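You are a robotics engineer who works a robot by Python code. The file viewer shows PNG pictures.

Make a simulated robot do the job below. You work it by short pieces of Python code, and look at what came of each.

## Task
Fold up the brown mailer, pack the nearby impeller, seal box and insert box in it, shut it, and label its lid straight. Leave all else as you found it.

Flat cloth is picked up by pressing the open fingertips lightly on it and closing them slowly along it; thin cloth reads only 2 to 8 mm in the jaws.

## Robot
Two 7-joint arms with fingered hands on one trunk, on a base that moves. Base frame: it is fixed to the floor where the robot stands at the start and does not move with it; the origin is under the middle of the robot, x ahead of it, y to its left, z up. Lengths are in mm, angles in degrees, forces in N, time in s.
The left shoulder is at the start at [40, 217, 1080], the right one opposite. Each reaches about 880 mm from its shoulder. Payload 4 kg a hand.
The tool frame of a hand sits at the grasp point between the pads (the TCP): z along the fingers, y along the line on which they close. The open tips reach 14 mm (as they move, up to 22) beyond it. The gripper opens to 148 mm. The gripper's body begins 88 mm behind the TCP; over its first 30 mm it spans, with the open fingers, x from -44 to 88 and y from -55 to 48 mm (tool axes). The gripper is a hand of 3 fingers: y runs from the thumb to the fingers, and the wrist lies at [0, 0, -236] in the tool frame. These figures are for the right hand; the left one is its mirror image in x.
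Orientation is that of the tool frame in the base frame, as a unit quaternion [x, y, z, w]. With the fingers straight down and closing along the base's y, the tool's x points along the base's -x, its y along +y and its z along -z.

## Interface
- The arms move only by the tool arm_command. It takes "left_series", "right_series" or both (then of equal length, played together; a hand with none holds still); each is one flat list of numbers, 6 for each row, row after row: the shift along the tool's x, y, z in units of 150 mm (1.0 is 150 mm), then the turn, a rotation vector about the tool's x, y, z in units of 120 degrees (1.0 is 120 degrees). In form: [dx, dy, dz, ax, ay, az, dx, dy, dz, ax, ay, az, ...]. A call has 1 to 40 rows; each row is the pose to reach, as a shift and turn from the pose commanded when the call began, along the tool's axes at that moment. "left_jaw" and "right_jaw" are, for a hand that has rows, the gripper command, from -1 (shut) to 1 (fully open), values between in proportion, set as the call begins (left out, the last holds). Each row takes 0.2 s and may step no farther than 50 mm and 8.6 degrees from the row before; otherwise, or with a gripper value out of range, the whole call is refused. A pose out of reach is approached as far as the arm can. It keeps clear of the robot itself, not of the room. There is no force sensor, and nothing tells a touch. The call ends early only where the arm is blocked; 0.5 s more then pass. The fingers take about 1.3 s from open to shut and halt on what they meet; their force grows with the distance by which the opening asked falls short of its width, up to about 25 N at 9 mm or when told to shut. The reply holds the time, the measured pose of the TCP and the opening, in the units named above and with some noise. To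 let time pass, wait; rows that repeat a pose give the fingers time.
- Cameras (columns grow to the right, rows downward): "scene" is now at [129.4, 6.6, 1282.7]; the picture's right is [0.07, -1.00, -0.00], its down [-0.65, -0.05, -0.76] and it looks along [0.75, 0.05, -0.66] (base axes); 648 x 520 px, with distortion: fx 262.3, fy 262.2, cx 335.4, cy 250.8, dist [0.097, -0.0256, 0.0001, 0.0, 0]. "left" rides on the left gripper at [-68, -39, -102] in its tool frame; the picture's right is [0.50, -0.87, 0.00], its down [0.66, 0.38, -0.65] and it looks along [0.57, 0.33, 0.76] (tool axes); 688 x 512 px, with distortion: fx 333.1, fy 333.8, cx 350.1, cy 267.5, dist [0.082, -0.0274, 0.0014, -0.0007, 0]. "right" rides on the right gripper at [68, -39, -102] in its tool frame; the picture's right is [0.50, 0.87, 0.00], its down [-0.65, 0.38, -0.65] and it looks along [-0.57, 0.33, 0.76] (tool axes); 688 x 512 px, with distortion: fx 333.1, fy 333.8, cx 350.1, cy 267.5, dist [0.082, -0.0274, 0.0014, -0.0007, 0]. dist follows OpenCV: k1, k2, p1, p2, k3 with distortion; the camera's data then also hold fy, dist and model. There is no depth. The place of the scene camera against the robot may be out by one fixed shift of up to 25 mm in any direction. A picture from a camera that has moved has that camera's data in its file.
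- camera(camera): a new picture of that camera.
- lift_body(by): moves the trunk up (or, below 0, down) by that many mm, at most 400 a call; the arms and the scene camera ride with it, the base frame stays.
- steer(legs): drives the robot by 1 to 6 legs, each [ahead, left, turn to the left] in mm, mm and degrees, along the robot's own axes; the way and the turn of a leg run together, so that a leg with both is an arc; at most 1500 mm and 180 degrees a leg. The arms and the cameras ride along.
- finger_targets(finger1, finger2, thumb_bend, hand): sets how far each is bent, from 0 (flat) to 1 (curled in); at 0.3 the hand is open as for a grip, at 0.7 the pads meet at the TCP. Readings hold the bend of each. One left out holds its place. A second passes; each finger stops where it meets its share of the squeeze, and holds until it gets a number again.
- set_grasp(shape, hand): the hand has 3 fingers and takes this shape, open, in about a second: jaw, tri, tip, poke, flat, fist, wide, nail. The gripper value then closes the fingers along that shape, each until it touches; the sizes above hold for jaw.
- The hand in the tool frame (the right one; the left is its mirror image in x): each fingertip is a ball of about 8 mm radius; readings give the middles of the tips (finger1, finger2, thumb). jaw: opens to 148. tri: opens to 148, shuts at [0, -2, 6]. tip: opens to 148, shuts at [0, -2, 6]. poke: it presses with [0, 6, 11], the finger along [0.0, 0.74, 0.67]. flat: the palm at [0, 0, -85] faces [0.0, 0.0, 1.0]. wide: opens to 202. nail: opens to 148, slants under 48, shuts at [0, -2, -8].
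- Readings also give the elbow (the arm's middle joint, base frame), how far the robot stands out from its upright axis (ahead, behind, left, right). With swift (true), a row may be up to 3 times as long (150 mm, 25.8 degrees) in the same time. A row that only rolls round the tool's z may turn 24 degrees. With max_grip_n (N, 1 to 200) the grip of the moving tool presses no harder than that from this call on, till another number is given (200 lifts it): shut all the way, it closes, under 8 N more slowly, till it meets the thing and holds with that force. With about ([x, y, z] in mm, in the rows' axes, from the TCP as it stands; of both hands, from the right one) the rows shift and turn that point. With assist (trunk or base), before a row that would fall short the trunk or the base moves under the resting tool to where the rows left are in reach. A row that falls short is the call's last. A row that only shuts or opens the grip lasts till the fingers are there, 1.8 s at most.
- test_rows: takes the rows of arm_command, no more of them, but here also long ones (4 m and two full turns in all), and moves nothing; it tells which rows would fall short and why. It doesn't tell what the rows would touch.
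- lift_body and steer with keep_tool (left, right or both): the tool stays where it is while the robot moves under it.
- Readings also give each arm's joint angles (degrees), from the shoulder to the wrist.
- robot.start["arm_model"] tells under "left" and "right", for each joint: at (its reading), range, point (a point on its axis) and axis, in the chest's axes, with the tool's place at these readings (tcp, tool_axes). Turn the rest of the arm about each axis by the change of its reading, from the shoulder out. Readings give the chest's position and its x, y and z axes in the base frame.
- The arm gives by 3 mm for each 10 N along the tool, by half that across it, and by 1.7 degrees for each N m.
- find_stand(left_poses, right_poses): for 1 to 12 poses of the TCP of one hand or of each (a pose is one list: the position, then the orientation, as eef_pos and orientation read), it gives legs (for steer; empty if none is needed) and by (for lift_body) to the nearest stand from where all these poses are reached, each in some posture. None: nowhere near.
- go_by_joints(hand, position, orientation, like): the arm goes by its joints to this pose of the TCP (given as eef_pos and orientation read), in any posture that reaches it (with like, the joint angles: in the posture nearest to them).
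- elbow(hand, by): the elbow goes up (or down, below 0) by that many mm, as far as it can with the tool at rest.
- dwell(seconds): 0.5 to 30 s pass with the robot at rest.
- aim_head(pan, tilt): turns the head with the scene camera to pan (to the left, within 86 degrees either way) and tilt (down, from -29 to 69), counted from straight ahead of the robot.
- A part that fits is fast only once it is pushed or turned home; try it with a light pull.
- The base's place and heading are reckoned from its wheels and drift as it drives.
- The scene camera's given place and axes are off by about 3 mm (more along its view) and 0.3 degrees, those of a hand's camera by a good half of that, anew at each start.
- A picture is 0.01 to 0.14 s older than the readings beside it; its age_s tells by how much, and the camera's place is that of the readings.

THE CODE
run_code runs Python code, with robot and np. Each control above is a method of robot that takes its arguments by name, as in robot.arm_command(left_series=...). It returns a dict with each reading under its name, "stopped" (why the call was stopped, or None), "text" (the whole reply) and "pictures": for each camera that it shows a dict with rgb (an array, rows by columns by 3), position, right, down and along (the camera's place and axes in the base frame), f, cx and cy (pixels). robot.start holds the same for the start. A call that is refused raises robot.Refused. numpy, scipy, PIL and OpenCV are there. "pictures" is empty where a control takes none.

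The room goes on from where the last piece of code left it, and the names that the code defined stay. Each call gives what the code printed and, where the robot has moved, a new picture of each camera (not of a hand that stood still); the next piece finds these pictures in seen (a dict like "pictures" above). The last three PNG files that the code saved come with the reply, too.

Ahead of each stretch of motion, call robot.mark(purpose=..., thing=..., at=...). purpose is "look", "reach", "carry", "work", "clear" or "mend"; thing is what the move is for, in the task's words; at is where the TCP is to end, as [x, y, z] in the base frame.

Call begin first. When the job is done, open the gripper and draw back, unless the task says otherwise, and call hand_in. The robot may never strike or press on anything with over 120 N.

Request:
begin()

```text
The code runs in /workdir/runs/start0.
clock: 0.0
left_eef_pos: [568.3, 127.0, 1006.7]
left_orientation: [0.0, 1.0, 0.0, 0.0]
left_gripper_width: 148.0
left_shape: jaw
left_bend: [0.3, 0.3, 0.3]
left_fingertips: [[-70.9, 40.9, 7.0], [71.0, 40.9, 5.4], [-0.3, -81.9, 6.1]]
left_joint angles: [112.1, 21.6, -98.6, 72.9, -110.2, 117.8, -78.9]
left_elbow: [367.8, 324.1, 1210.3]
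right_eef_pos: [288.0, -519.3, 951.6]
right_orientation: [0.0, 1.0, 0.0, 0.0]
right_gripper_width: 147.9
right_shape: jaw
right_bend: [0.3, 0.3, 0.3]
right_fingertips: [[71.5, 40.5, 5.8], [-70.7, 40.1, 6.1], [-0.2, -81.6, 6.9]]
right_joint angles: [95.2, 4.6, 72.8, 115.0, 31.6, 129.4, -78.3]
right_elbow: [398.0, -273.0, 1121.7]
trunk travel left (down, up): [-250.0, 256.0]
robot x, y, heading: [0.6, 1.5, -0.1]
stands out: [663.0, 276.0, 396.0, 610.0]
chest position: [5.3, -0.9, 1079.9]
chest axes: [[1.0, 0.0, -0.0048], [0.0, 1.0, 0.0007], [0.0048, -0.0007, 1.0]]
head pan, tilt: [4.1, 40.7]
at 0 s; pictures: scene, right, left
```

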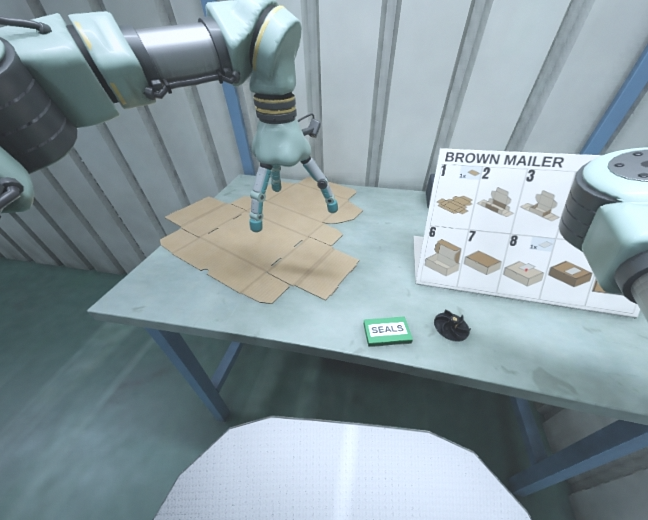

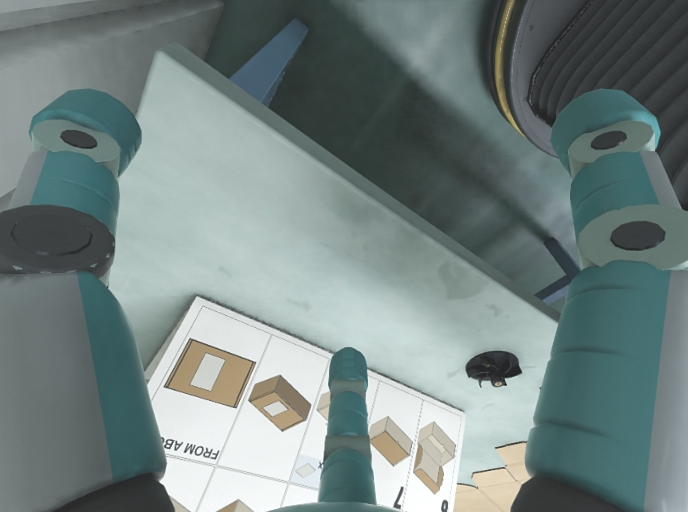

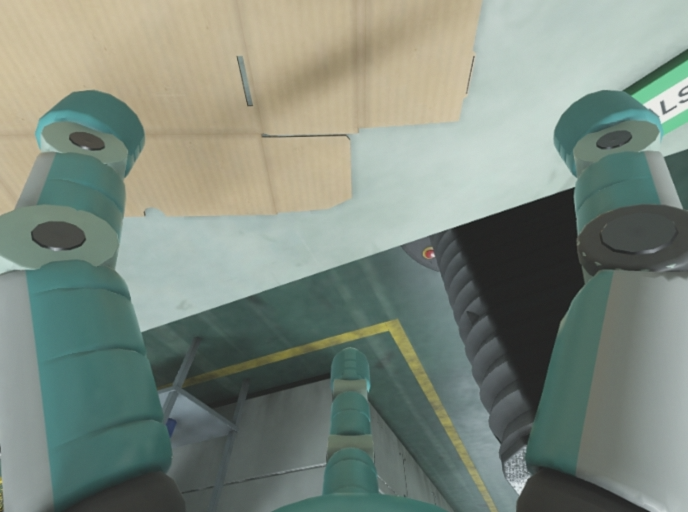

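```python
import numpy as np, cv2, os
from PIL import Image
print(os.getcwd())
S=robot.start
print(S.keys())
for k,v in S['pictures'].items():
    print(k,{a:(b if a!='rgb' else b.shape) for a,b in v.items()})
print(S['arm_model'])
im=S['pictures']['scene']['rgb']
Image.fromarray(im).crop((400,130,648,340)).resize((1240,1050),Image.LANCZOS).save('a.png')
Image.fromarray(im).crop((140,160,400,320)).resize((1300,800),Image.LANCZOS).save('b.png')
im=S['pictures']['right']['rgb']
Image.fromarray(im).rotate(180).crop((180,0,560,240)).resize((1330,840),Image.LANCZOS).save('c.png')
```

```text
/workdir/runs/start0
dict_keys(['stopped', 'text', 'clock', 'left_eef_pos', 'left_orientation', 'left_gripper_width', 'left_shape', 'left_bend', 'left_fingertips', 'left_joint angles', 'left_elbow', 'right_eef_pos', 'right_orientation', 'right_gripper_width', 'right_shape', 'right_bend', 'right_fingertips', 'right_joint angles', 'right_elbow', 'trunk travel left (down, up)', 'robot x, y, heading', 'stands out', 'chest position', 'chest axes', 'head pan, tilt', 'pictures', 'arm_model'])
scene {'position': array([ 129.4,    6.6, 1282.7]), 'right': array([ 0.0716, -0.9974, -0.001 ]), 'down': array([-0.6536, -0.0461, -0.7554]), 'along': array([ 0.7534,  0.0548, -0.6552]), 'f': 262.3, 'cx': 335.4, 'cy': 250.8, 'fy': 262.2, 'dist': array([ 0.097 , -0.0256,  0.0001,  0.    ,  0.    ]), 'model': 'radial', 'age_s': 0.124, 'rgb': (520, 648, 3)}
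right {'position': array([ 220.8, -558.7, 1054.3]), 'right': array([-5.006e-01,  8.657e-01,  8.000e-04]), 'down': array([0.6558, 0.3786, 0.6532]), 'along': array([ 0.5651,  0.3275, -0.7573]), 'f': 333.1, 'cx': 350.1, 'cy': 267.5, 'fy': 333.8, 'dist': array([ 0.082 , -0.0274,  0.0014, -0.0007,  0.    ]), 'model': 'radial', 'age_s': 0.104, 'rgb': (512, 688, 3)}
left {'position': array([ 636.3,   88.6, 1109.6]), 'right': array([-4.986e-01, -8.668e-01,  6.000e-04]), 'down': array([-0.6555,  0.3775,  0.6541]), 'along': array([-0.5673,  0.3257, -0.7564]), 'f': 333.1, 'cx': 350.1, 'cy': 267.5, 'fy': 333.8, 'dist': array([ 0.082 , -0.0274,  0.0014, -0.0007,  0.    ]), 'model': 'radial', 'age_s': 0.13, 'rgb': (512, 688, 3)}
{'left': {'at': [112.1, 21.62, -98.58, 72.88, -110.16, 117.77, -78.89], 'range': [[-66.0, 170.0], [-23.0, 147.0], [-147.0, 147.0], [2.0, 144.0], [-164.0, 164.0], [-164.0, 164.0], [-172.0, 172.0]], 'point': [[34.8, 147.2, 0.9], [34.8, 217.3, 0.8], [129.0, 257.7, 39.6], [360.6, 324.3, 130.0], [437.8, 274.6, 149.6], [556.6, 129.2, 169.5], [557.1, 129.1, 114.5]], 'axis': [[0.0, -1.0, 0.0007], [-0.3807, 0.0006, 0.9247], [-0.8597, -0.3687, -0.3536], [0.3256, 0.138, -0.9354], [-0.6293, 0.77, -0.1054], [0.1617, 0.8503, 0.5009], [-0.0088, 0.0009, 1.0]], 'slides': [False, False, False, False, False, False, False], 'tcp': [558.7, 128.9, -66.2], 'tool_axes': [[-1.0, -0.0008, -0.0088], [-0.0008, 1.0, -0.0009], [0.0088, -0.0009, -1.0]]}, 'right': {'at': [95.17, 4.58, 72.75, 114.99, 31.58, 129.35, -78.26], 'range': [[-66.0, 170.0], [-23.0, 147.0], [-147.0, 147.0], [2.0, 144.0], [-164.0, 164.0], [-164.0, 164.0], [-172.0, 172.0]], 'point': [[34.8, -145.7, 1.1], [34.8, -215.8, 1.1], [143.6, -224.5, 11.5], [394.1, -273.5, 44.4], [374.2, -361.5, 70.3], [277.2, -518.1, 112.2], [277.7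, -518.1, 57.2]], 'axis': [[0.0, -1.0, 0.0007], [0.0948, -0.0007, -0.9955], [0.9923, -0.0797, 0.0946], [0.067, -0.2962, -0.9528], [-0.5134, -0.829, 0.2216], [0.1806, -0.8483, -0.4979], [0.0086, -0.0009, -1.0]], 'slides': [False, False, False, False, False, False, False], 'tcp': [279.2, -518.3, -123.5], 'tool_axes': [[-1.0, -0.0001, -0.0086], [-0.0001, 1.0, -0.0009], [0.0086, -0.0009, -1.0]]}}
at 0 s; pictures: a.png, b.png, c.png
```

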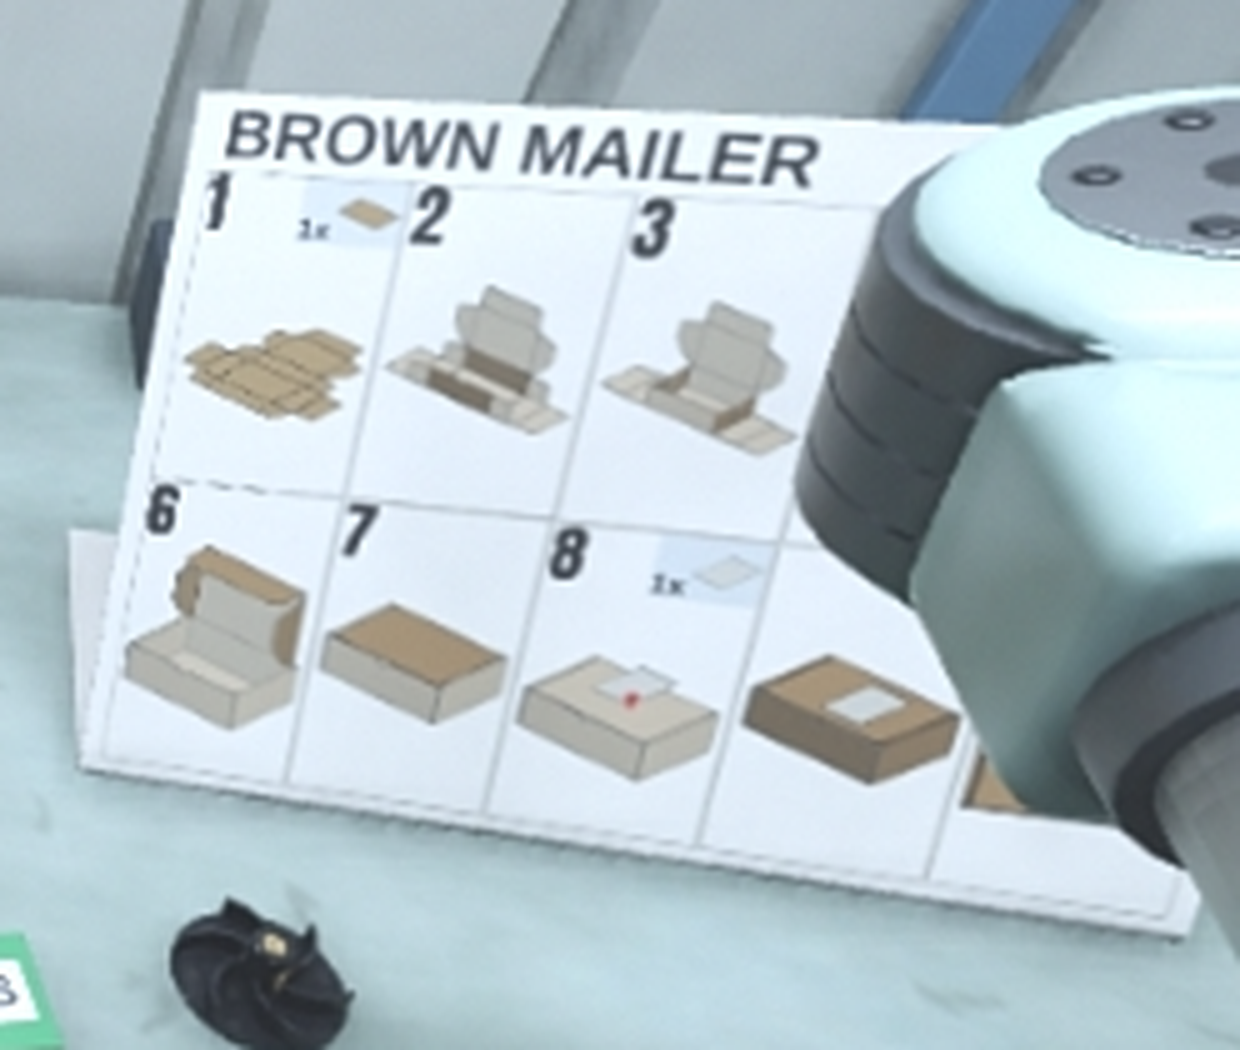

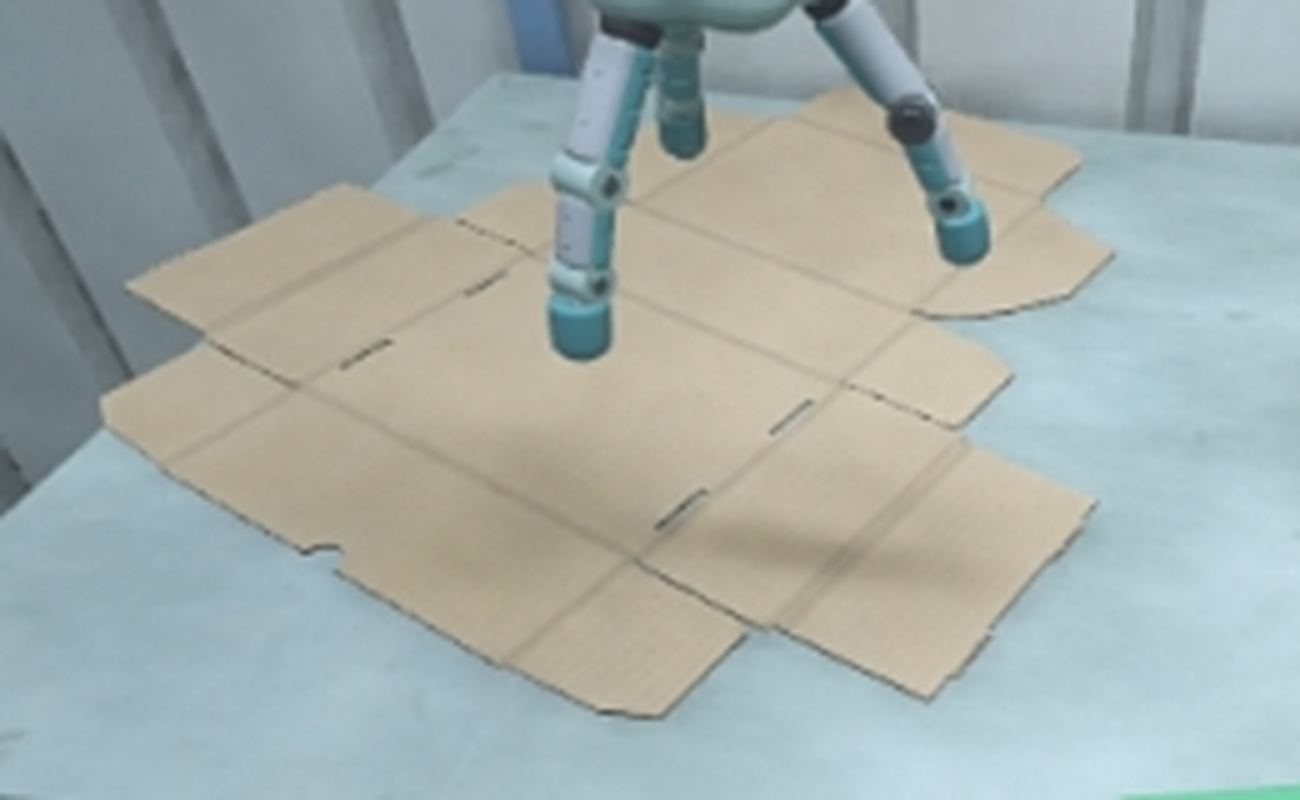

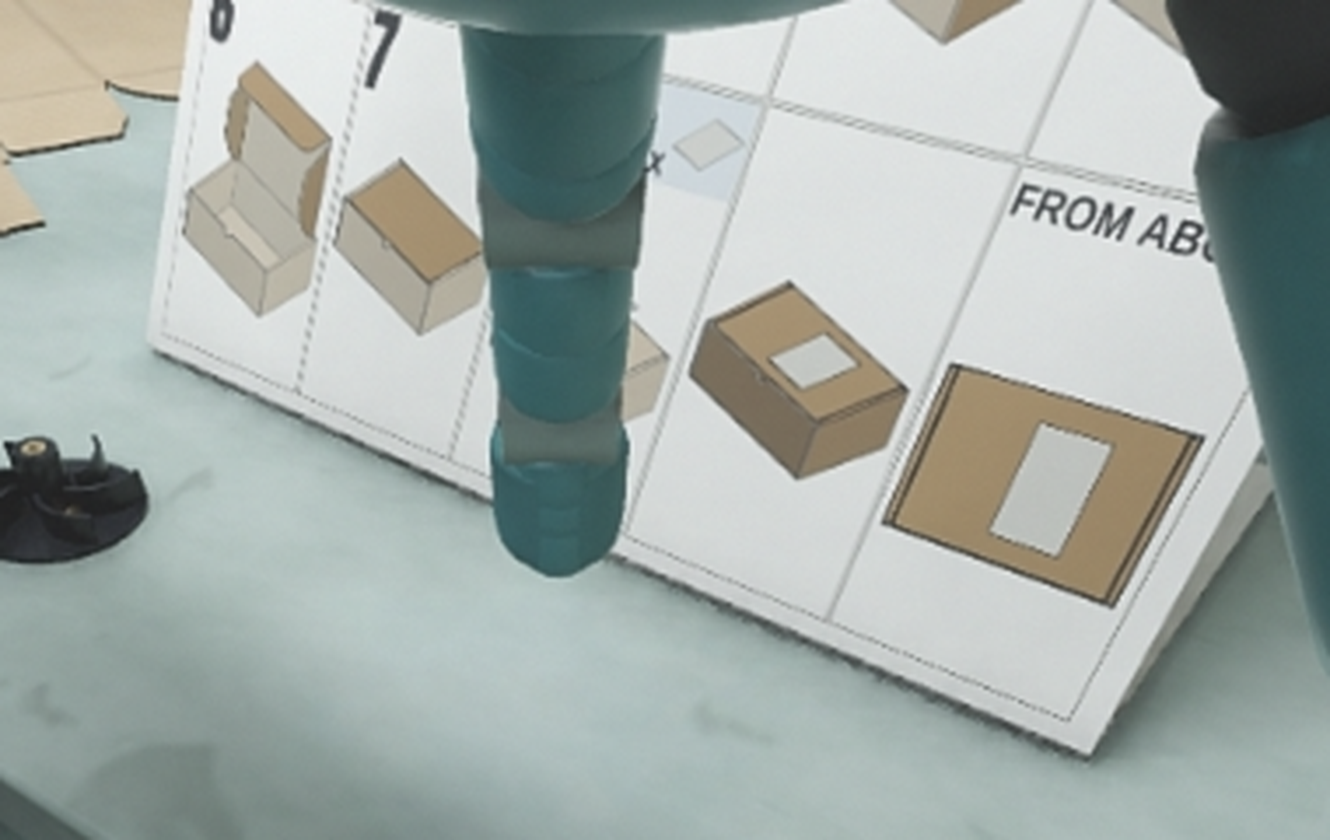

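```python
from scipy.spatial.transform import Rotation as Rot, Slerp
def K_of(c): return np.array([[c['f'],0,c['cx']],[0,c.get('fy',c['f']),c['cy']],[0,0,1.]])
def R_of(c): return np.array([c['right'],c['down'],c['along']],float)
def ray(c,uv):
    p=cv2.undistortPointsIter(np.array([[uv]],float),K_of(c),np.array(c['dist'],float),None,None,(cv2.TERM_CRITERIA_COUNT|cv2.TERM_CRITERIA_EPS,100,1e-9))[0,0]
    d=R_of(c).T@np.array([p[0],p[1],1.]); return np.array(c['position'],float),d/np.linalg.norm(d)
def onz(c,uv,z):
    o,d=ray(c,uv); return o+d*(z-o[2])/d[2]
def proj(c,P):
    P=np.atleast_2d(np.array(P,float)); q=(P-np.array(c['position']))@R_of(c).T
    x=q[:,0]/q[:,2]; y=q[:,1]/q[:,2]; k1,k2,p1,p2,k3=c['dist']; r2=x*x+y*y
    f=1+k1*r2+k2*r2*r2+k3*r2**3
    xd=x*f+2*p1*x*y+p2*(r2+2*x*x); yd=y*f+p1*(r2+2*y*y)+2*p2*x*y
    out=np.stack([c['f']*xd+c['cx'],c.get('fy',c['f'])*yd+c['cy']],1)
    out[(q[:,2]<=1)|(r2>3.2)]=np.nan
    return out
def tri(*obs):
    A=np.zeros((3,3));b=np.zeros(3);rs=[]
    for c,uv in obs:
        o,d=ray(c,uv);M=np.eye(3)-np.outer(d,d);A+=M;b+=M@o;rs.append((o,M))
    P=np.linalg.solve(A,b); return P,[round(float(np.linalg.norm(M@(P-o))),1) for o,M in rs]
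def crop(c,box,s,name):
    im=Image.fromarray(c['rgb']).crop(box); im=im.resize((int(im.width*s),int(im.height*s)),Image.BICUBIC); im.save(name)
def ortho(c,z,x0,x1,y0,y1,s=2,name=None,grid=50):
    # top view: up=+x, left=+y
    xs=np.arange(x1,x0,-1/s); ys=np.arange(y1,y0,-1/s)
    X,Y=np.meshgrid(xs,ys,indexing='ij'); P=np.stack([X.ravel(),Y.ravel(),np.full(X.size,z)],1)
    uv=np.nan_to_num(proj(c,P),nan=-10).astype(np.float32).reshape(X.shape+(2,))
    im=cv2.remap(c['rgb'],uv[...,0],uv[...,1],cv2.INTER_CUBIC)
    im=np.ascontiguousarray(im)
    if grid:
        for x in np.arange(np.ceil(x0/grid)*grid,x1,grid):
            r=int((x1-x)*s); cv2.line(im,(0,r),(12,r),(255,0,0),1); cv2.putText(im,str(int(x)),(14,r+4),0,0.4,(255,0,0),1)
            for y in np.arange(np.ceil(y0/grid)*grid,y1,grid):
                cv2.circle(im,(int((y1-y)*s),r),1,(255,0,0),-1)
        for y in np.arange(np.ceil(y0/grid)*grid,y1,grid):
            cc=int((y1-y)*s); cv2.putText(im,str(int(y)),(cc-12,12),0,0.4,(255,0,0),1)
    if name: Image.fromarray(im).save(name)
    return im
np.set_printoptions(precision=1,suppress=True,linewidth=160)
sc=S['pictures']['scene']; lc=S['pictures']['left']; rc=S['pictures']['right']
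def b2(u,v): return (140+u/5-0.5+0.1,160+v/5-0.5+0.1)
print(tri((sc,b2(636,561)),(lc,(262,135))))
print(tri((sc,b2(930,700)),(lc,(461,120))))
print(tri((sc,b2(657,530)),(lc,(250,106))))
print(tri((sc,b2(706,491)),(lc,(240,57))))
print(tri((sc,b2(661,716)),(lc,(352,200))))
print(tri((sc,(416,284)),(rc,(466,411))))
print(tri((sc,(637,317)),(rc,(196,295))))
print(tri((sc,(455,319)),(rc,(498,384))))
```

```text
(array([582.1, 210.7, 808. ]), [1.7, 1.7])
(array([506.3,  54.9, 807. ]), [1.6, 1.6])
(array([604.9, 205.1, 807.7]), [2.7, 2.7])
(array([634.5, 187.1, 809.4]), [1.9, 1.9])
(array([487.7, 173.2, 808.8]), [1.7, 1.7])
(array([ 568.5, -154.6,  805.5]), [1.4, 1.4])
(array([ 513.2, -571. ,  810.5]), [0.1, 0.1])
(array([ 461.1, -208.2,  829.2]), [0.3, 0.3])
at 0 s; pictures: none, as the robot has not moved
```

```python
ortho(sc,808,300,1100,-700,700,1,'a.png',100)
robot.mark(purpose="look",thing="insert box and label",at=[288,-519,952])
r=robot.aim_head(pan=-45,tilt=35)
print(r['text'])
```

```text
clock: 1.6
left_eef_pos: [568.7, 127.2, 1006.5]
left_orientation: [0.0, 1.0, 0.001, -0.001]
left_gripper_width: 148.0
left_shape: jaw
left_bend: [0.3, 0.3, 0.3]
left_fingertips: [[-70.9, 40.9, 7.0], [71.0, 40.9, 5.4], [-0.3, -81.9, 6.1]]
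left_joint angles: [112.1, 21.6, -98.7, 72.7, -110.1, 117.8, -79.1]
left_elbow: [364.6, 322.4, 1207.7]
right_eef_pos: [288.3, -519.5, 951.6]
right_orientation: [0.0, 1.0, 0.001, 0.0]
right_gripper_width: 147.9
right_shape: jaw
right_bend: [0.3, 0.3, 0.3]
right_fingertips: [[71.5, 40.5, 5.8], [-70.7, 40.1, 6.1], [-0.2, -81.6, 6.9]]
right_joint angles: [95.2, 4.6, 72.8, 114.9, 31.5, 129.4, -78.2]
right_elbow: [398.0, -273.0, 1121.7]
trunk travel left (down, up): [-250.0, 256.0]
robot x, y, heading: [0.6, 1.5, -0.1]
stands out: [664.0, 276.0, 396.0, 611.0]
chest position: [5.3, -1.0, 1079.9]
chest axes: [[1.0, 0.0, -0.0048], [0.0, 1.0, 0.0007], [0.0048, -0.0007, 1.0]]
head pan, tilt: [-45.1, 35.1]
at 2 s; pictures: scene, a.png
```

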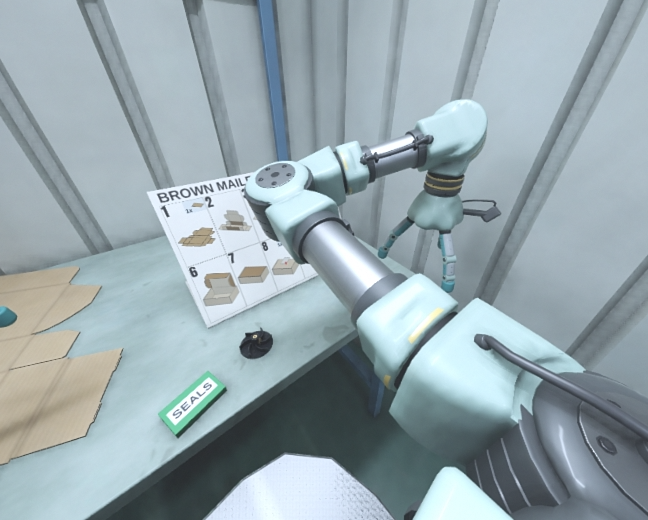

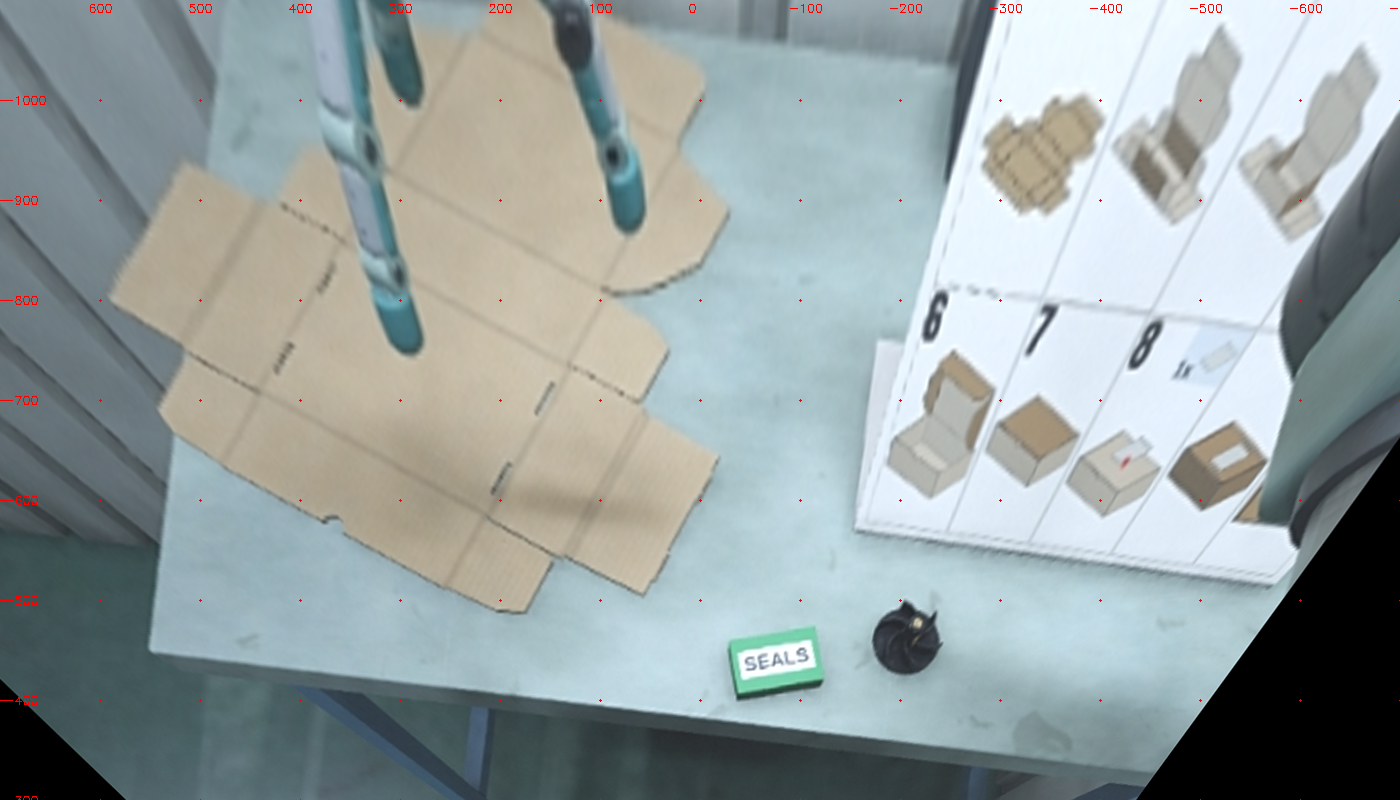

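```python
sc2=r['pictures']['scene']
crop(lc,(130,300,330,512),5,'a.png')
print(ray(lc,(170,425)), onz(lc,(190,410),800), onz(lc,(195,340),0))
r=robot.aim_head(pan=80,tilt=30)
sc3=r['pictures']['scene']
```

```text
Traceback (most recent call last):
  File "code4", line 1, in <module>
    sc2=r['pictures']['scene']
        ~~~~~~~~~~~~~^^^^^^^^^
KeyError: 'scene'
at 2 s; pictures: none, as the robot has not moved
```

```python
sc2=seen['scene']
crop(lc,(130,300,330,512),5,'a.png')
print(ray(lc,(170,425)), onz(lc,(190,410),800), onz(lc,(195,340),0))
r=robot.aim_head(pan=80,tilt=30)
```

```text
(array([ 636.3,   88.6, 1109.6]), array([-0.5,  0.8, -0.4])) [250.  653.5 800. ] [-224.5 1528.3    0. ]
at 4 s; pictures: scene, a.png
```

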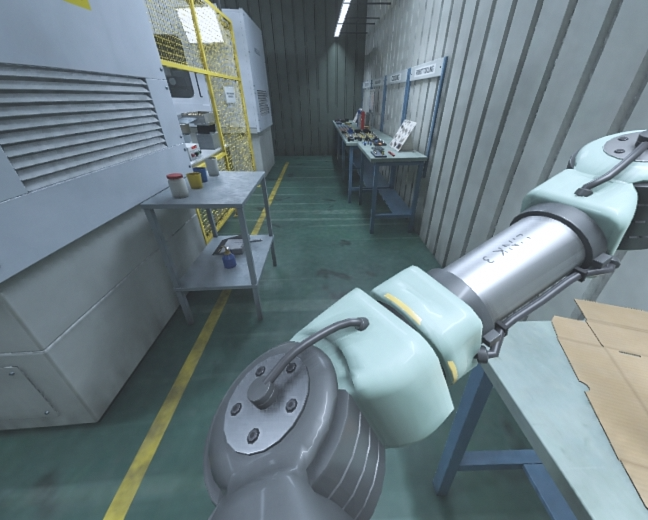

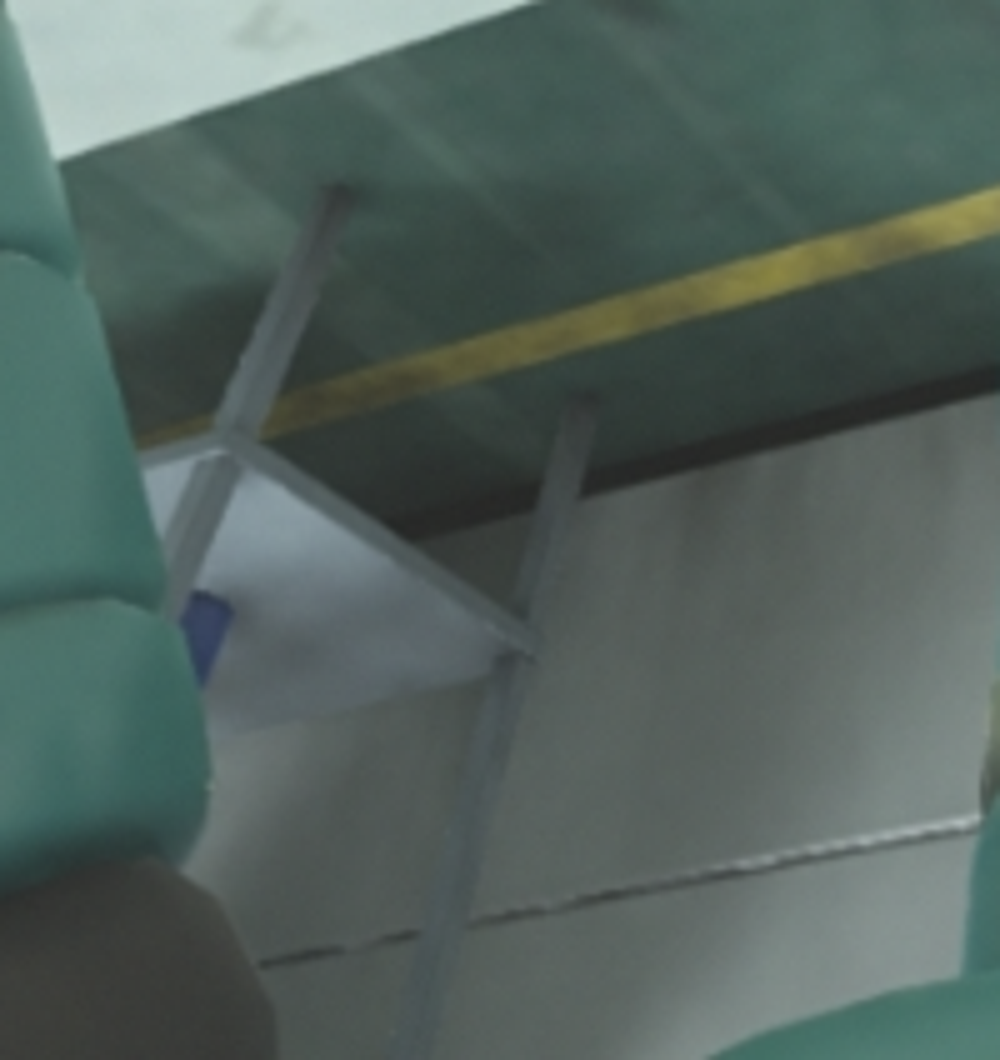

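```python
sc3=seen['scene']
def onplane(c,uv,p0,n):
    o,d=ray(c,uv); n=np.array(n,float); return o+d*((np.array(p0)-o)@n)/(d@n)
print('board TL',onplane(sc,(440,148),(568,-155,806),(-0.131,-0.991,0)), tri((sc,(440,148)),(sc2,(148,191))))
for uv in [(88,311),(240,174),(420,190),(648,424),(415,236),(430,175),(425,190)]: print(uv,onz(sc,uv,806))
print('right cam table corner',onz(rc,(160,50),806),onz(rc,(178,42),806),onz(rc,(140,105),806))
print('legs',onz(sc,(225,419),0),onz(sc,(513,492),0),onz(sc3,(440,493),0))
print('estop ray',ray(lc,(430,252)),onz(lc,(430,252),300))
crop(sc3,(320,90,460,190),8,'a.png')
crop(sc,(400,150,470,250),10,'b.png')
crop(sc2,(130,170,480,380),4,'c.png')
```

```text
board TL [ 726.8 -176.  1070. ] (array([ 741.3, -180.3, 1067.4]), [2.4, 2.4])
(88, 311) [449.4 548.8 806. ]
(240, 174) [1126.6  468.3  806. ]
(420, 190) [1043.3 -242.1  806. ]
(648, 424) [ 315.7 -448.8  806. ]
(415, 236) [ 760.2 -182.   806. ]
(430, 175) [1171.2 -301.5  806. ]
(425, 190) [1044.1 -260.1  806. ]
right cam table corner [ 312.  -640.2  806. ] [ 302.1 -631.7  806. ] [ 351.7 -646.4  806. ]
legs [500.2 497.7   0. ] [ 366.2 -596.5    0. ] [500.3 486.3   0. ]
estop ray (array([ 636.3,   88.6, 1109.6]), array([-0.6,  0.1, -0.8])) [-39.  192.7 300. ]
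at 4 s; pictures: a.png, b.png, c.png
```

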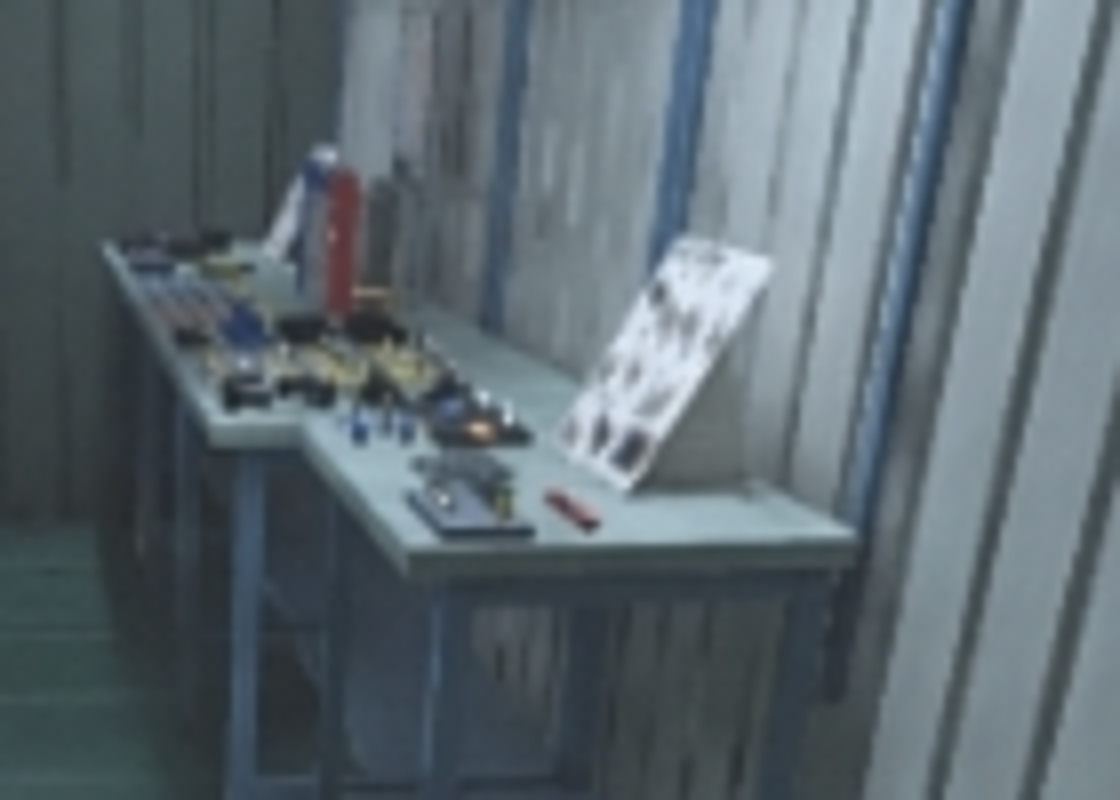

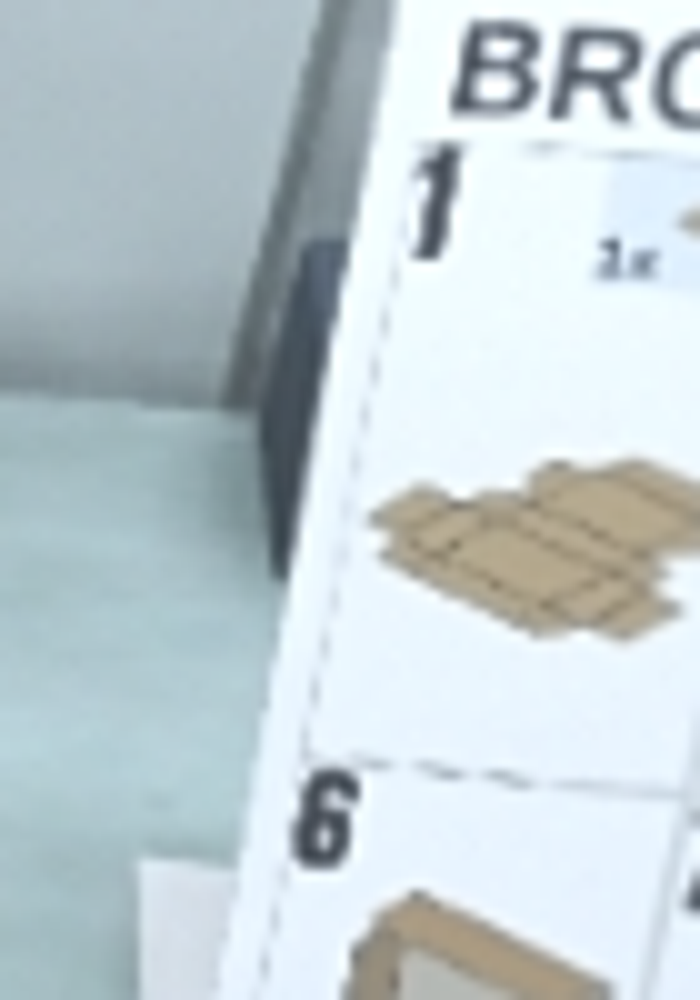

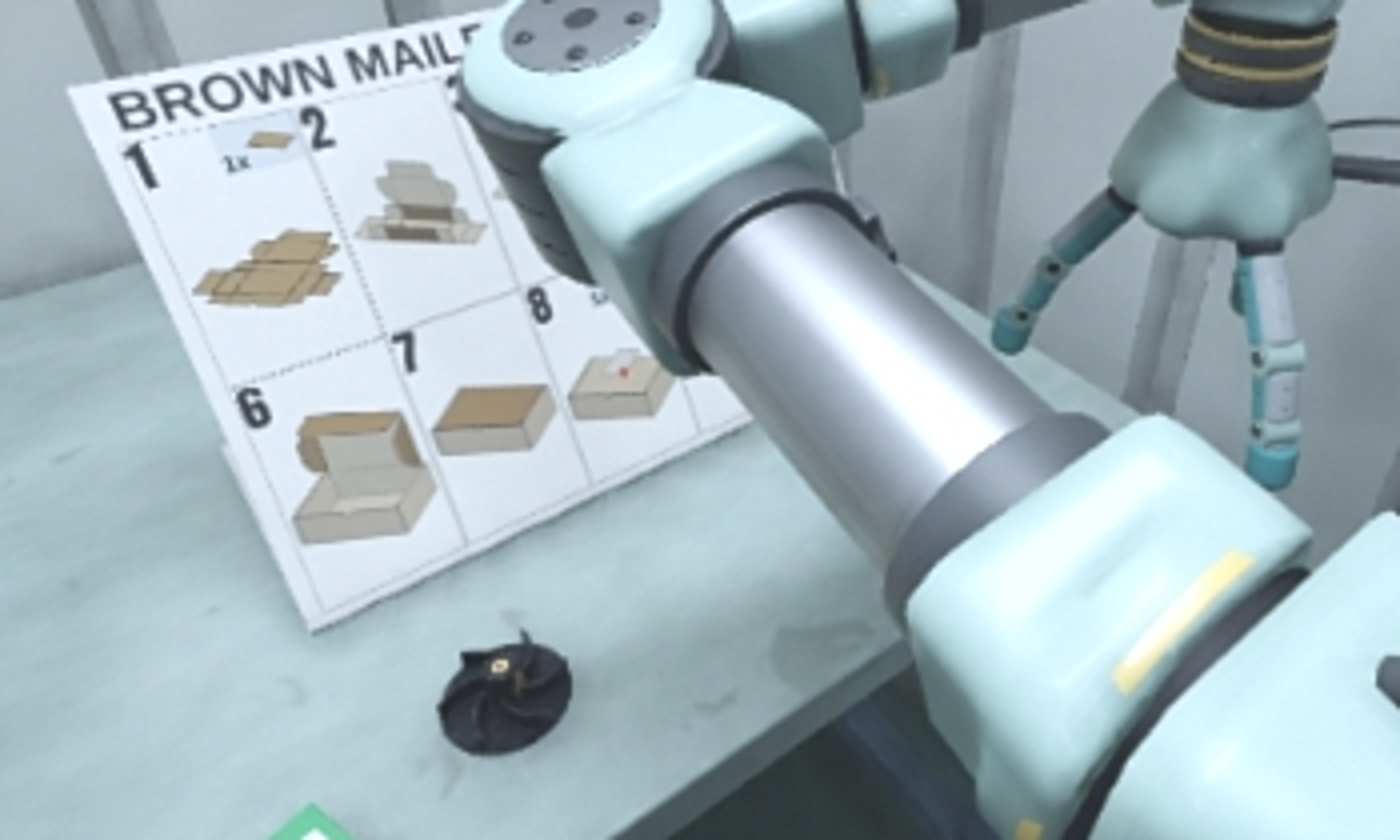

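```python
print(tri((sc,(272,417)),(sc2,(285,454))), tri((sc,(430,431)),(sc2,(332,459))))
print(tri((sc,(430,431)),(sc2,(285,454))))
AM=S['arm_model']
def fk_all(h,q):
    m=AM[h]; R=np.eye(3); t=np.zeros(3); pts=[]; axs=[]
    for i in range(7):
        p=R@np.array(m['point'][i])+t; a=R@np.array(m['axis'][i]); a/=np.linalg.norm(a)
        pts.append(p); axs.append(a)
        Q=Rot.from_rotvec(a*np.radians(q[i]-m['at'][i])).as_matrix()
        R=Q@R; t=Q@(t-p)+p
    A=np.array(m['tool_axes']).T; U,_,Vt=np.linalg.svd(A); A=U@Vt
    return R@np.array(m['tcp'])+t, R@A, np.array(pts), np.array(axs)
for h in ['left','right']:
    p,R,pts,ax=fk_all(h,AM[h]['at']); print(h,p,pts, np.linalg.norm(pts[3]-pts[1]),np.linalg.norm(pts[5]-pts[3]))
    print(fk_all(h,[0]*7)[2], fk_all(h,[0]*7)[3], fk_all(h,[0]*7)[0])
import inspect
print([m for m in dir(robot) if not m.startswith('_')])
crop(rc,(400,0,688,330),3.5,'a.png'); crop(lc,(380,150,620,512),3,'b.png')
```

```text
(array([  44.3,  -49.3, 1512.4]), [15.2, 15.2]) (array([ 212.1, -125.2,  925.8]), [41.4, 41.4])
(array([ 299.9, -150.2,  716.2]), [1.0, 1.0])
left [558.7 128.9 -66.2] [[ 34.8 147.2   0.9]
 [ 34.8 217.3   0.8]
 [129.  257.7  39.6]
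 [360.6 324.3 130. ]
 [437.8 274.6 149.6]
 [556.6 129.2 169.5]
 [557.1 129.1 114.5]] 366.45228884535567 279.3568685391501
[[  34.8  147.2    0.9]
 [  34.8  217.3    0.9]
 [  35.3  217.2 -108.7]
 [  66.6  217.  -364.2]
 [  36.9  217.  -453.3]
 [  37.8  216.9 -642.1]
 [  38.   216.9 -697.1]] [[ 0.  -1.   0. ]
 [ 1.  -0.   0. ]
 [-0.   0.   1. ]
 [ 0.  -1.   0. ]
 [-0.   0.   1. ]
 [-0.  -0.9  0.5]
 [-0.   0.   1. ]] [  38.8  216.8 -877.8]
right [ 279.2 -518.3 -123.5] [[  34.8 -145.7    1.1]
 [  34.8 -215.8    1.1]
 [ 143.6 -224.5   11.5]
 [ 394.1 -273.5   44.4]
 [ 374.2 -361.5   70.3]
 [ 277.2 -518.1  112.2]
 [ 277.7 -518.1   57.2]] 366.47055816258967 279.4487609562798
[[  34.8 -145.7    1.1]
 [  34.8 -215.8    1.2]
 [  35.3 -215.8 -108.5]
 [  66.6 -215.9 -363.9]
 [  36.9 -216.1 -453. ]
 [  37.8 -216.2 -641.9]
 [  38.1 -216.1 -696.9]] [[ 0.  -1.   0. ]
 [-1.  -0.  -0. ]
 [ 0.  -0.  -1. ]
 [-0.  -1.   0. ]
 [ 0.  -0.  -1. ]
 [ 0.  -0.9 -0.5]
 [ 0.  -0.  -1. ]] [  38.9 -216.2 -877.6]
['Refused', 'start']
at 4 s; pictures: a.png, b.png
```

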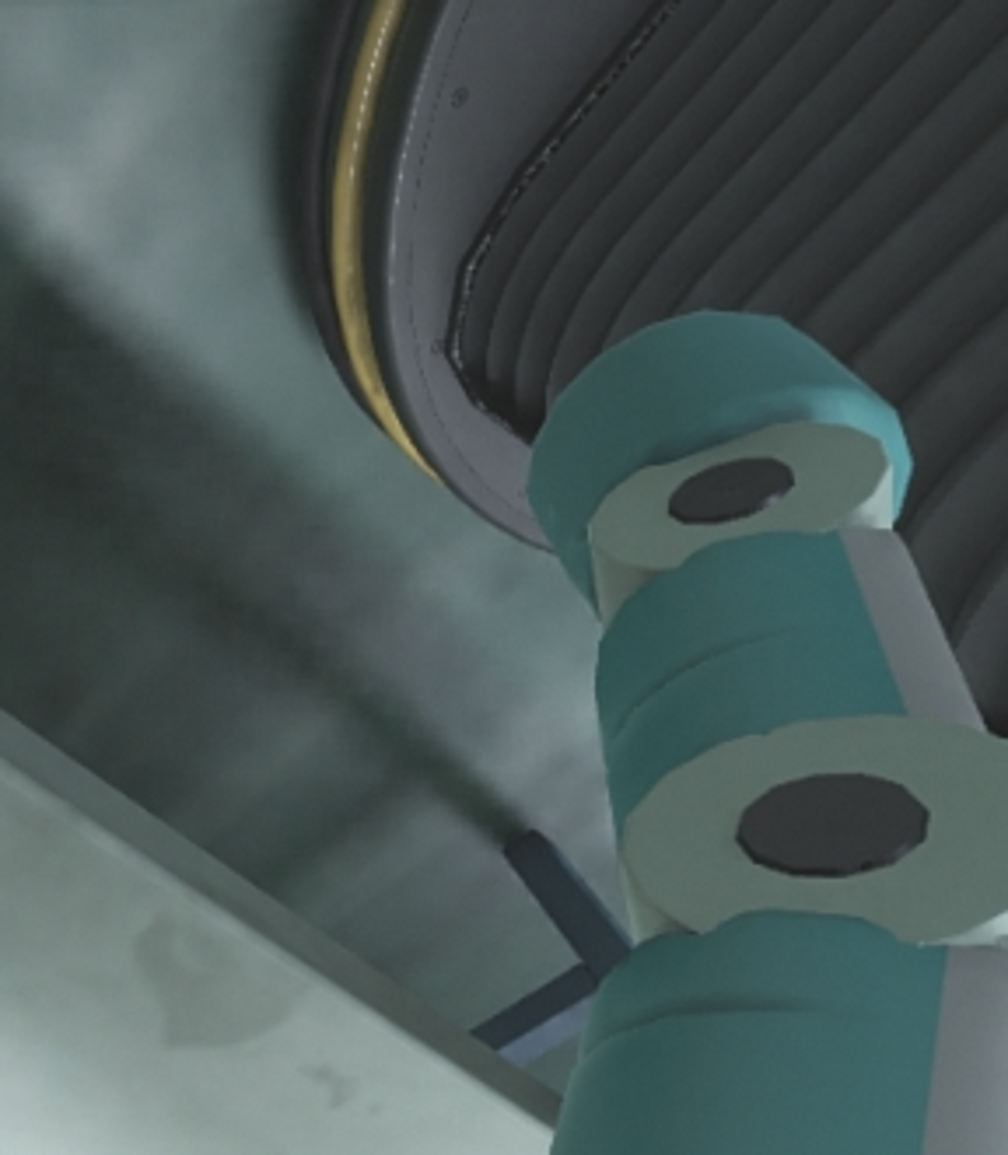

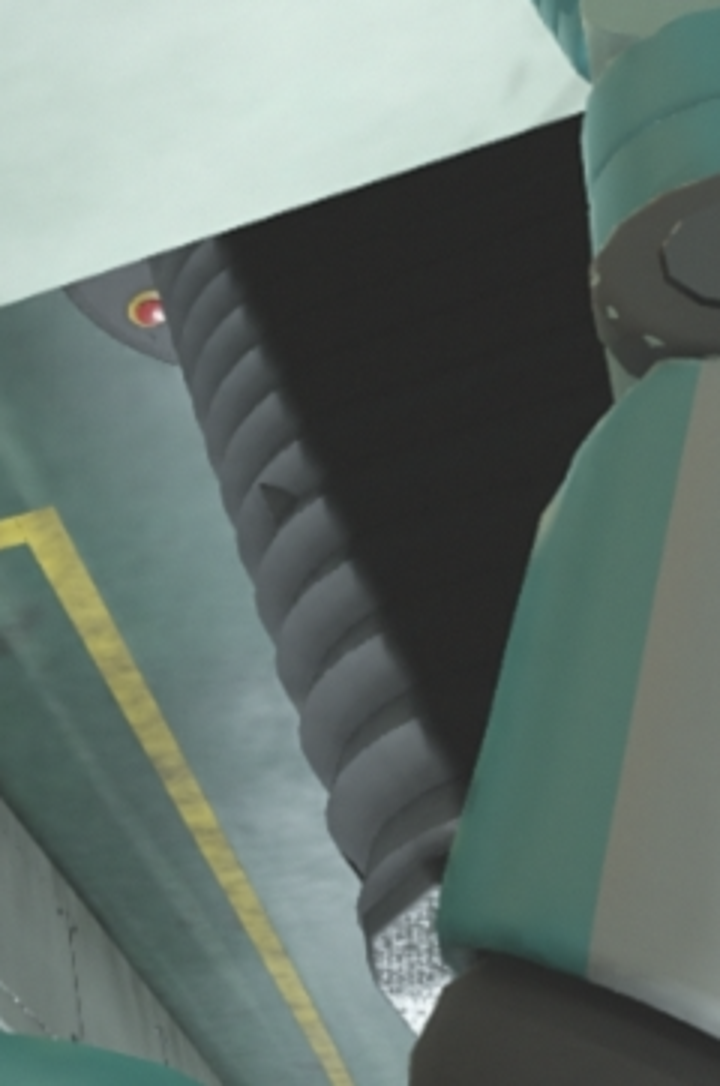

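```python
for uv in [(154,519),(180,477),(228,431),(272,417),(350,423),(430,431),(470,450),(508,490)]:
    print(uv,tri((sc,uv),(lc,(504,455))), onz(sc,uv,1000),onz(sc,uv,900))
for uv in [(486,40),(500,115),(555,155),(530,97),(550,125),(594,0)]:
    print(uv,[onz(rc,uv,z) for z in (100,200,300)])
for uv in [(452,230),(530,430)]: print([onz(lc,uv,z) for z in (500,600,700,800,900)])
```

```text
(154, 519) (array([151.9, 157.2, 943.8]), [9.0, 9.0]) [ 148.1  140.6 1000. ] [154.7 187.9 900. ]
(180, 477) (array([178.2, 150.5, 951.2]), [5.1, 5.1]) [ 171.1  134.1 1000. ] [185.9 179.2 900. ]
(228, 431) (array([213.8, 132.9, 958.5]), [9.0, 9.0]) [ 202.4  108.4 1000. ] [228.2 144.4 900. ]
(272, 417) (array([229.8, 111.1, 960.7]), [29.0, 29.0]) [ 214.8   72.2 1000. ] [245.   95.4 900. ]
(350, 423) (array([232.4,  68.4, 970.2]), [70.1, 70.1]) [ 214.8   -0.4 1000. ] [245.   -2.9 900. ]
(430, 431) (array([229.8,  35.1, 996.3]), [106.1, 106.1]) [ 215.   -71.8 1000. ] [245.2 -99.5 900. ]
(470, 450) (array([ 219.3,   26.1, 1008.6]), [119.9, 119.9]) [ 204.7 -102.4 1000. ] [ 231.3 -141.   900. ]
(508, 490) (array([ 201.7,   22.5, 1015.8]), [129.6, 129.6]) [ 182.4 -123.  1000. ] [ 201.1 -168.9  900. ]
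(486, 40) [array([ 169.4, -221.6,  100. ]), array([ 174.8, -256.9,  200. ]), array([ 180.2, -292.2,  300. ])]
(500, 115) [array([269.1, -68.3, 100. ]), array([ 264. , -119.7,  200. ]), array([ 259. , -171.1,  300. ])]
(555, 155) [array([271.1, 149.5, 100. ]), array([265.8,  75.3, 200. ]), array([260.6,   1.1, 300. ])]
(530, 97) [array([201.8, -34.9, 100. ]), array([203.8, -89.8, 200. ]), array([ 205.8, -144.7,  300. ])]
(550, 125) [array([223.1,  67.5, 100. ]), array([222.9,   1.9, 200. ]), array([222.6, -63.7, 300. ])]
(594, 0) [array([  5.4, -70.9, 100. ]), array([  27.9, -122. ,  200. ]), array([  50.5, -173.1,  300. ])]
[array([161.7, 103.5, 500. ]), array([239.6, 101.1, 600. ]), array([317.4,  98.6, 700. ]), array([395.3,  96.2, 800. ]), array([473.1,  93.7, 900. ])]
[array([-906.9,  156.9,  500. ]), array([-653.8,  145.7,  600. ]), array([-400.6,  134.5,  700. ]), array([-147.5,  123.3,  800. ]), array([105.7, 112.1, 900. ])]
at 4 s; pictures: none, as the robot has not moved
```

```python
robot.mark(purpose="reach",thing="brown mailer",at=[665,358,1007])
r=robot.aim_head(pan=-15,tilt=42)
r=robot.steer(legs=[[67,305,-7]])
print(r['text'])
```

```text
clock: 8.4
left_eef_pos: [665.3, 363.3, 1008.1]
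left_orientation: [0.061, 0.998, 0.001, 0.0]
left_gripper_width: 148.0
left_shape: jaw
left_bend: [0.3, 0.3, 0.3]
left_fingertips: [[-70.9, 40.9, 7.0], [71.0, 40.9, 5.4], [-0.3, -81.9, 6.1]]
left_joint angles: [112.2, 21.6, -98.6, 72.8, -110.1, 117.8, -79.0]
left_elbow: [489.3, 579.7, 1209.3]
right_eef_pos: [309.0, -246.3, 950.3]
right_orientation: [0.06, 0.998, 0.002, -0.001]
right_gripper_width: 147.9
right_shape: jaw
right_bend: [0.3, 0.3, 0.3]
right_fingertips: [[71.5, 40.5, 5.8], [-70.7, 40.1, 6.1], [-0.2, -81.6, 6.9]]
right_joint angles: [95.2, 4.6, 72.8, 114.9, 31.5, 129.3, -78.2]
right_elbow: [448.6, -13.1, 1120.9]
trunk travel left (down, up): [-250.0, 256.0]
robot x, y, heading: [86.1, 306.0, -6.8]
stands out: [662.0, 276.0, 393.0, 612.0]
chest position: [90.1, 303.6, 1080.2]
chest axes: [[0.9928, -0.1201, -0.0041], [0.1201, 0.9928, 0.0027], [0.0038, -0.0032, 1.0]]
head pan, tilt: [-14.9, 42.0]
at 8 s; pictures: scene, right, left
```

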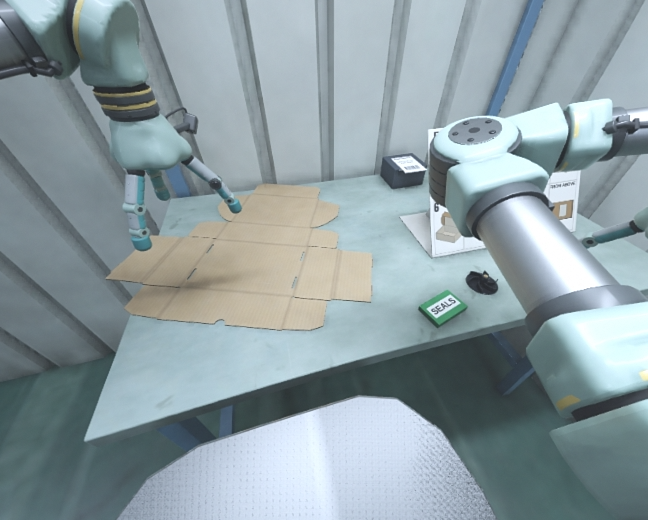

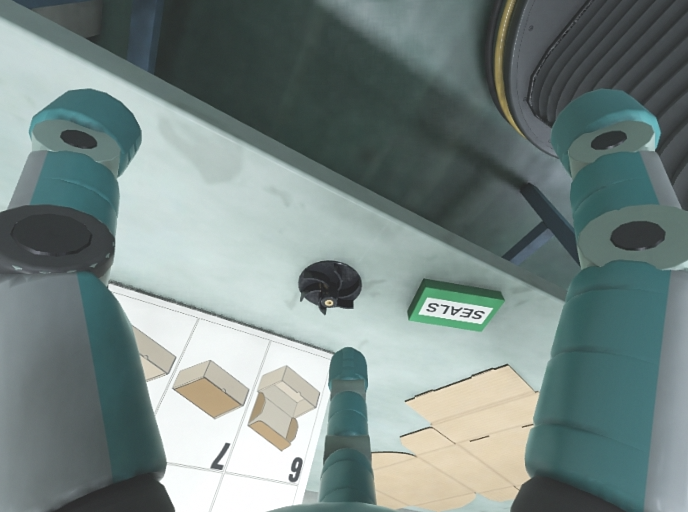

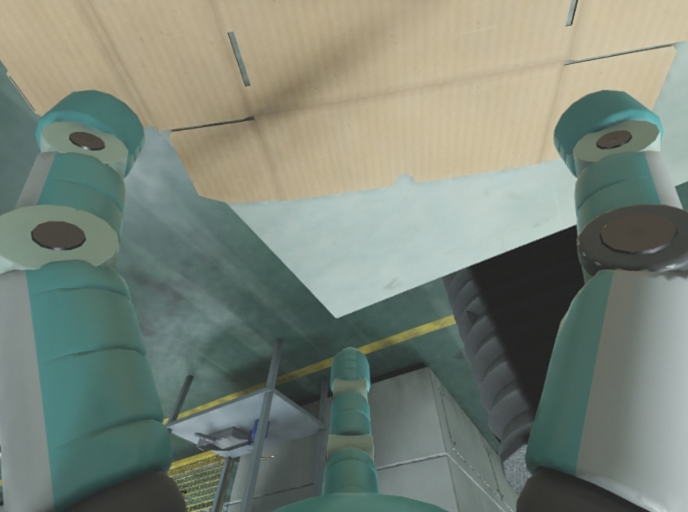

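```python
sc4=seen['scene']; lc4=seen['left']; rc4=seen['right']
crop(sc4,(365,135,455,265),8,'a.png')
ortho(sc4,808,400,1200,-300,650,1.3,'b.png',100)
ortho(lc4,808,400,900,100,650,2,'c.png',50)
```

```text
at 8 s; pictures: a.png, b.png, c.png
```

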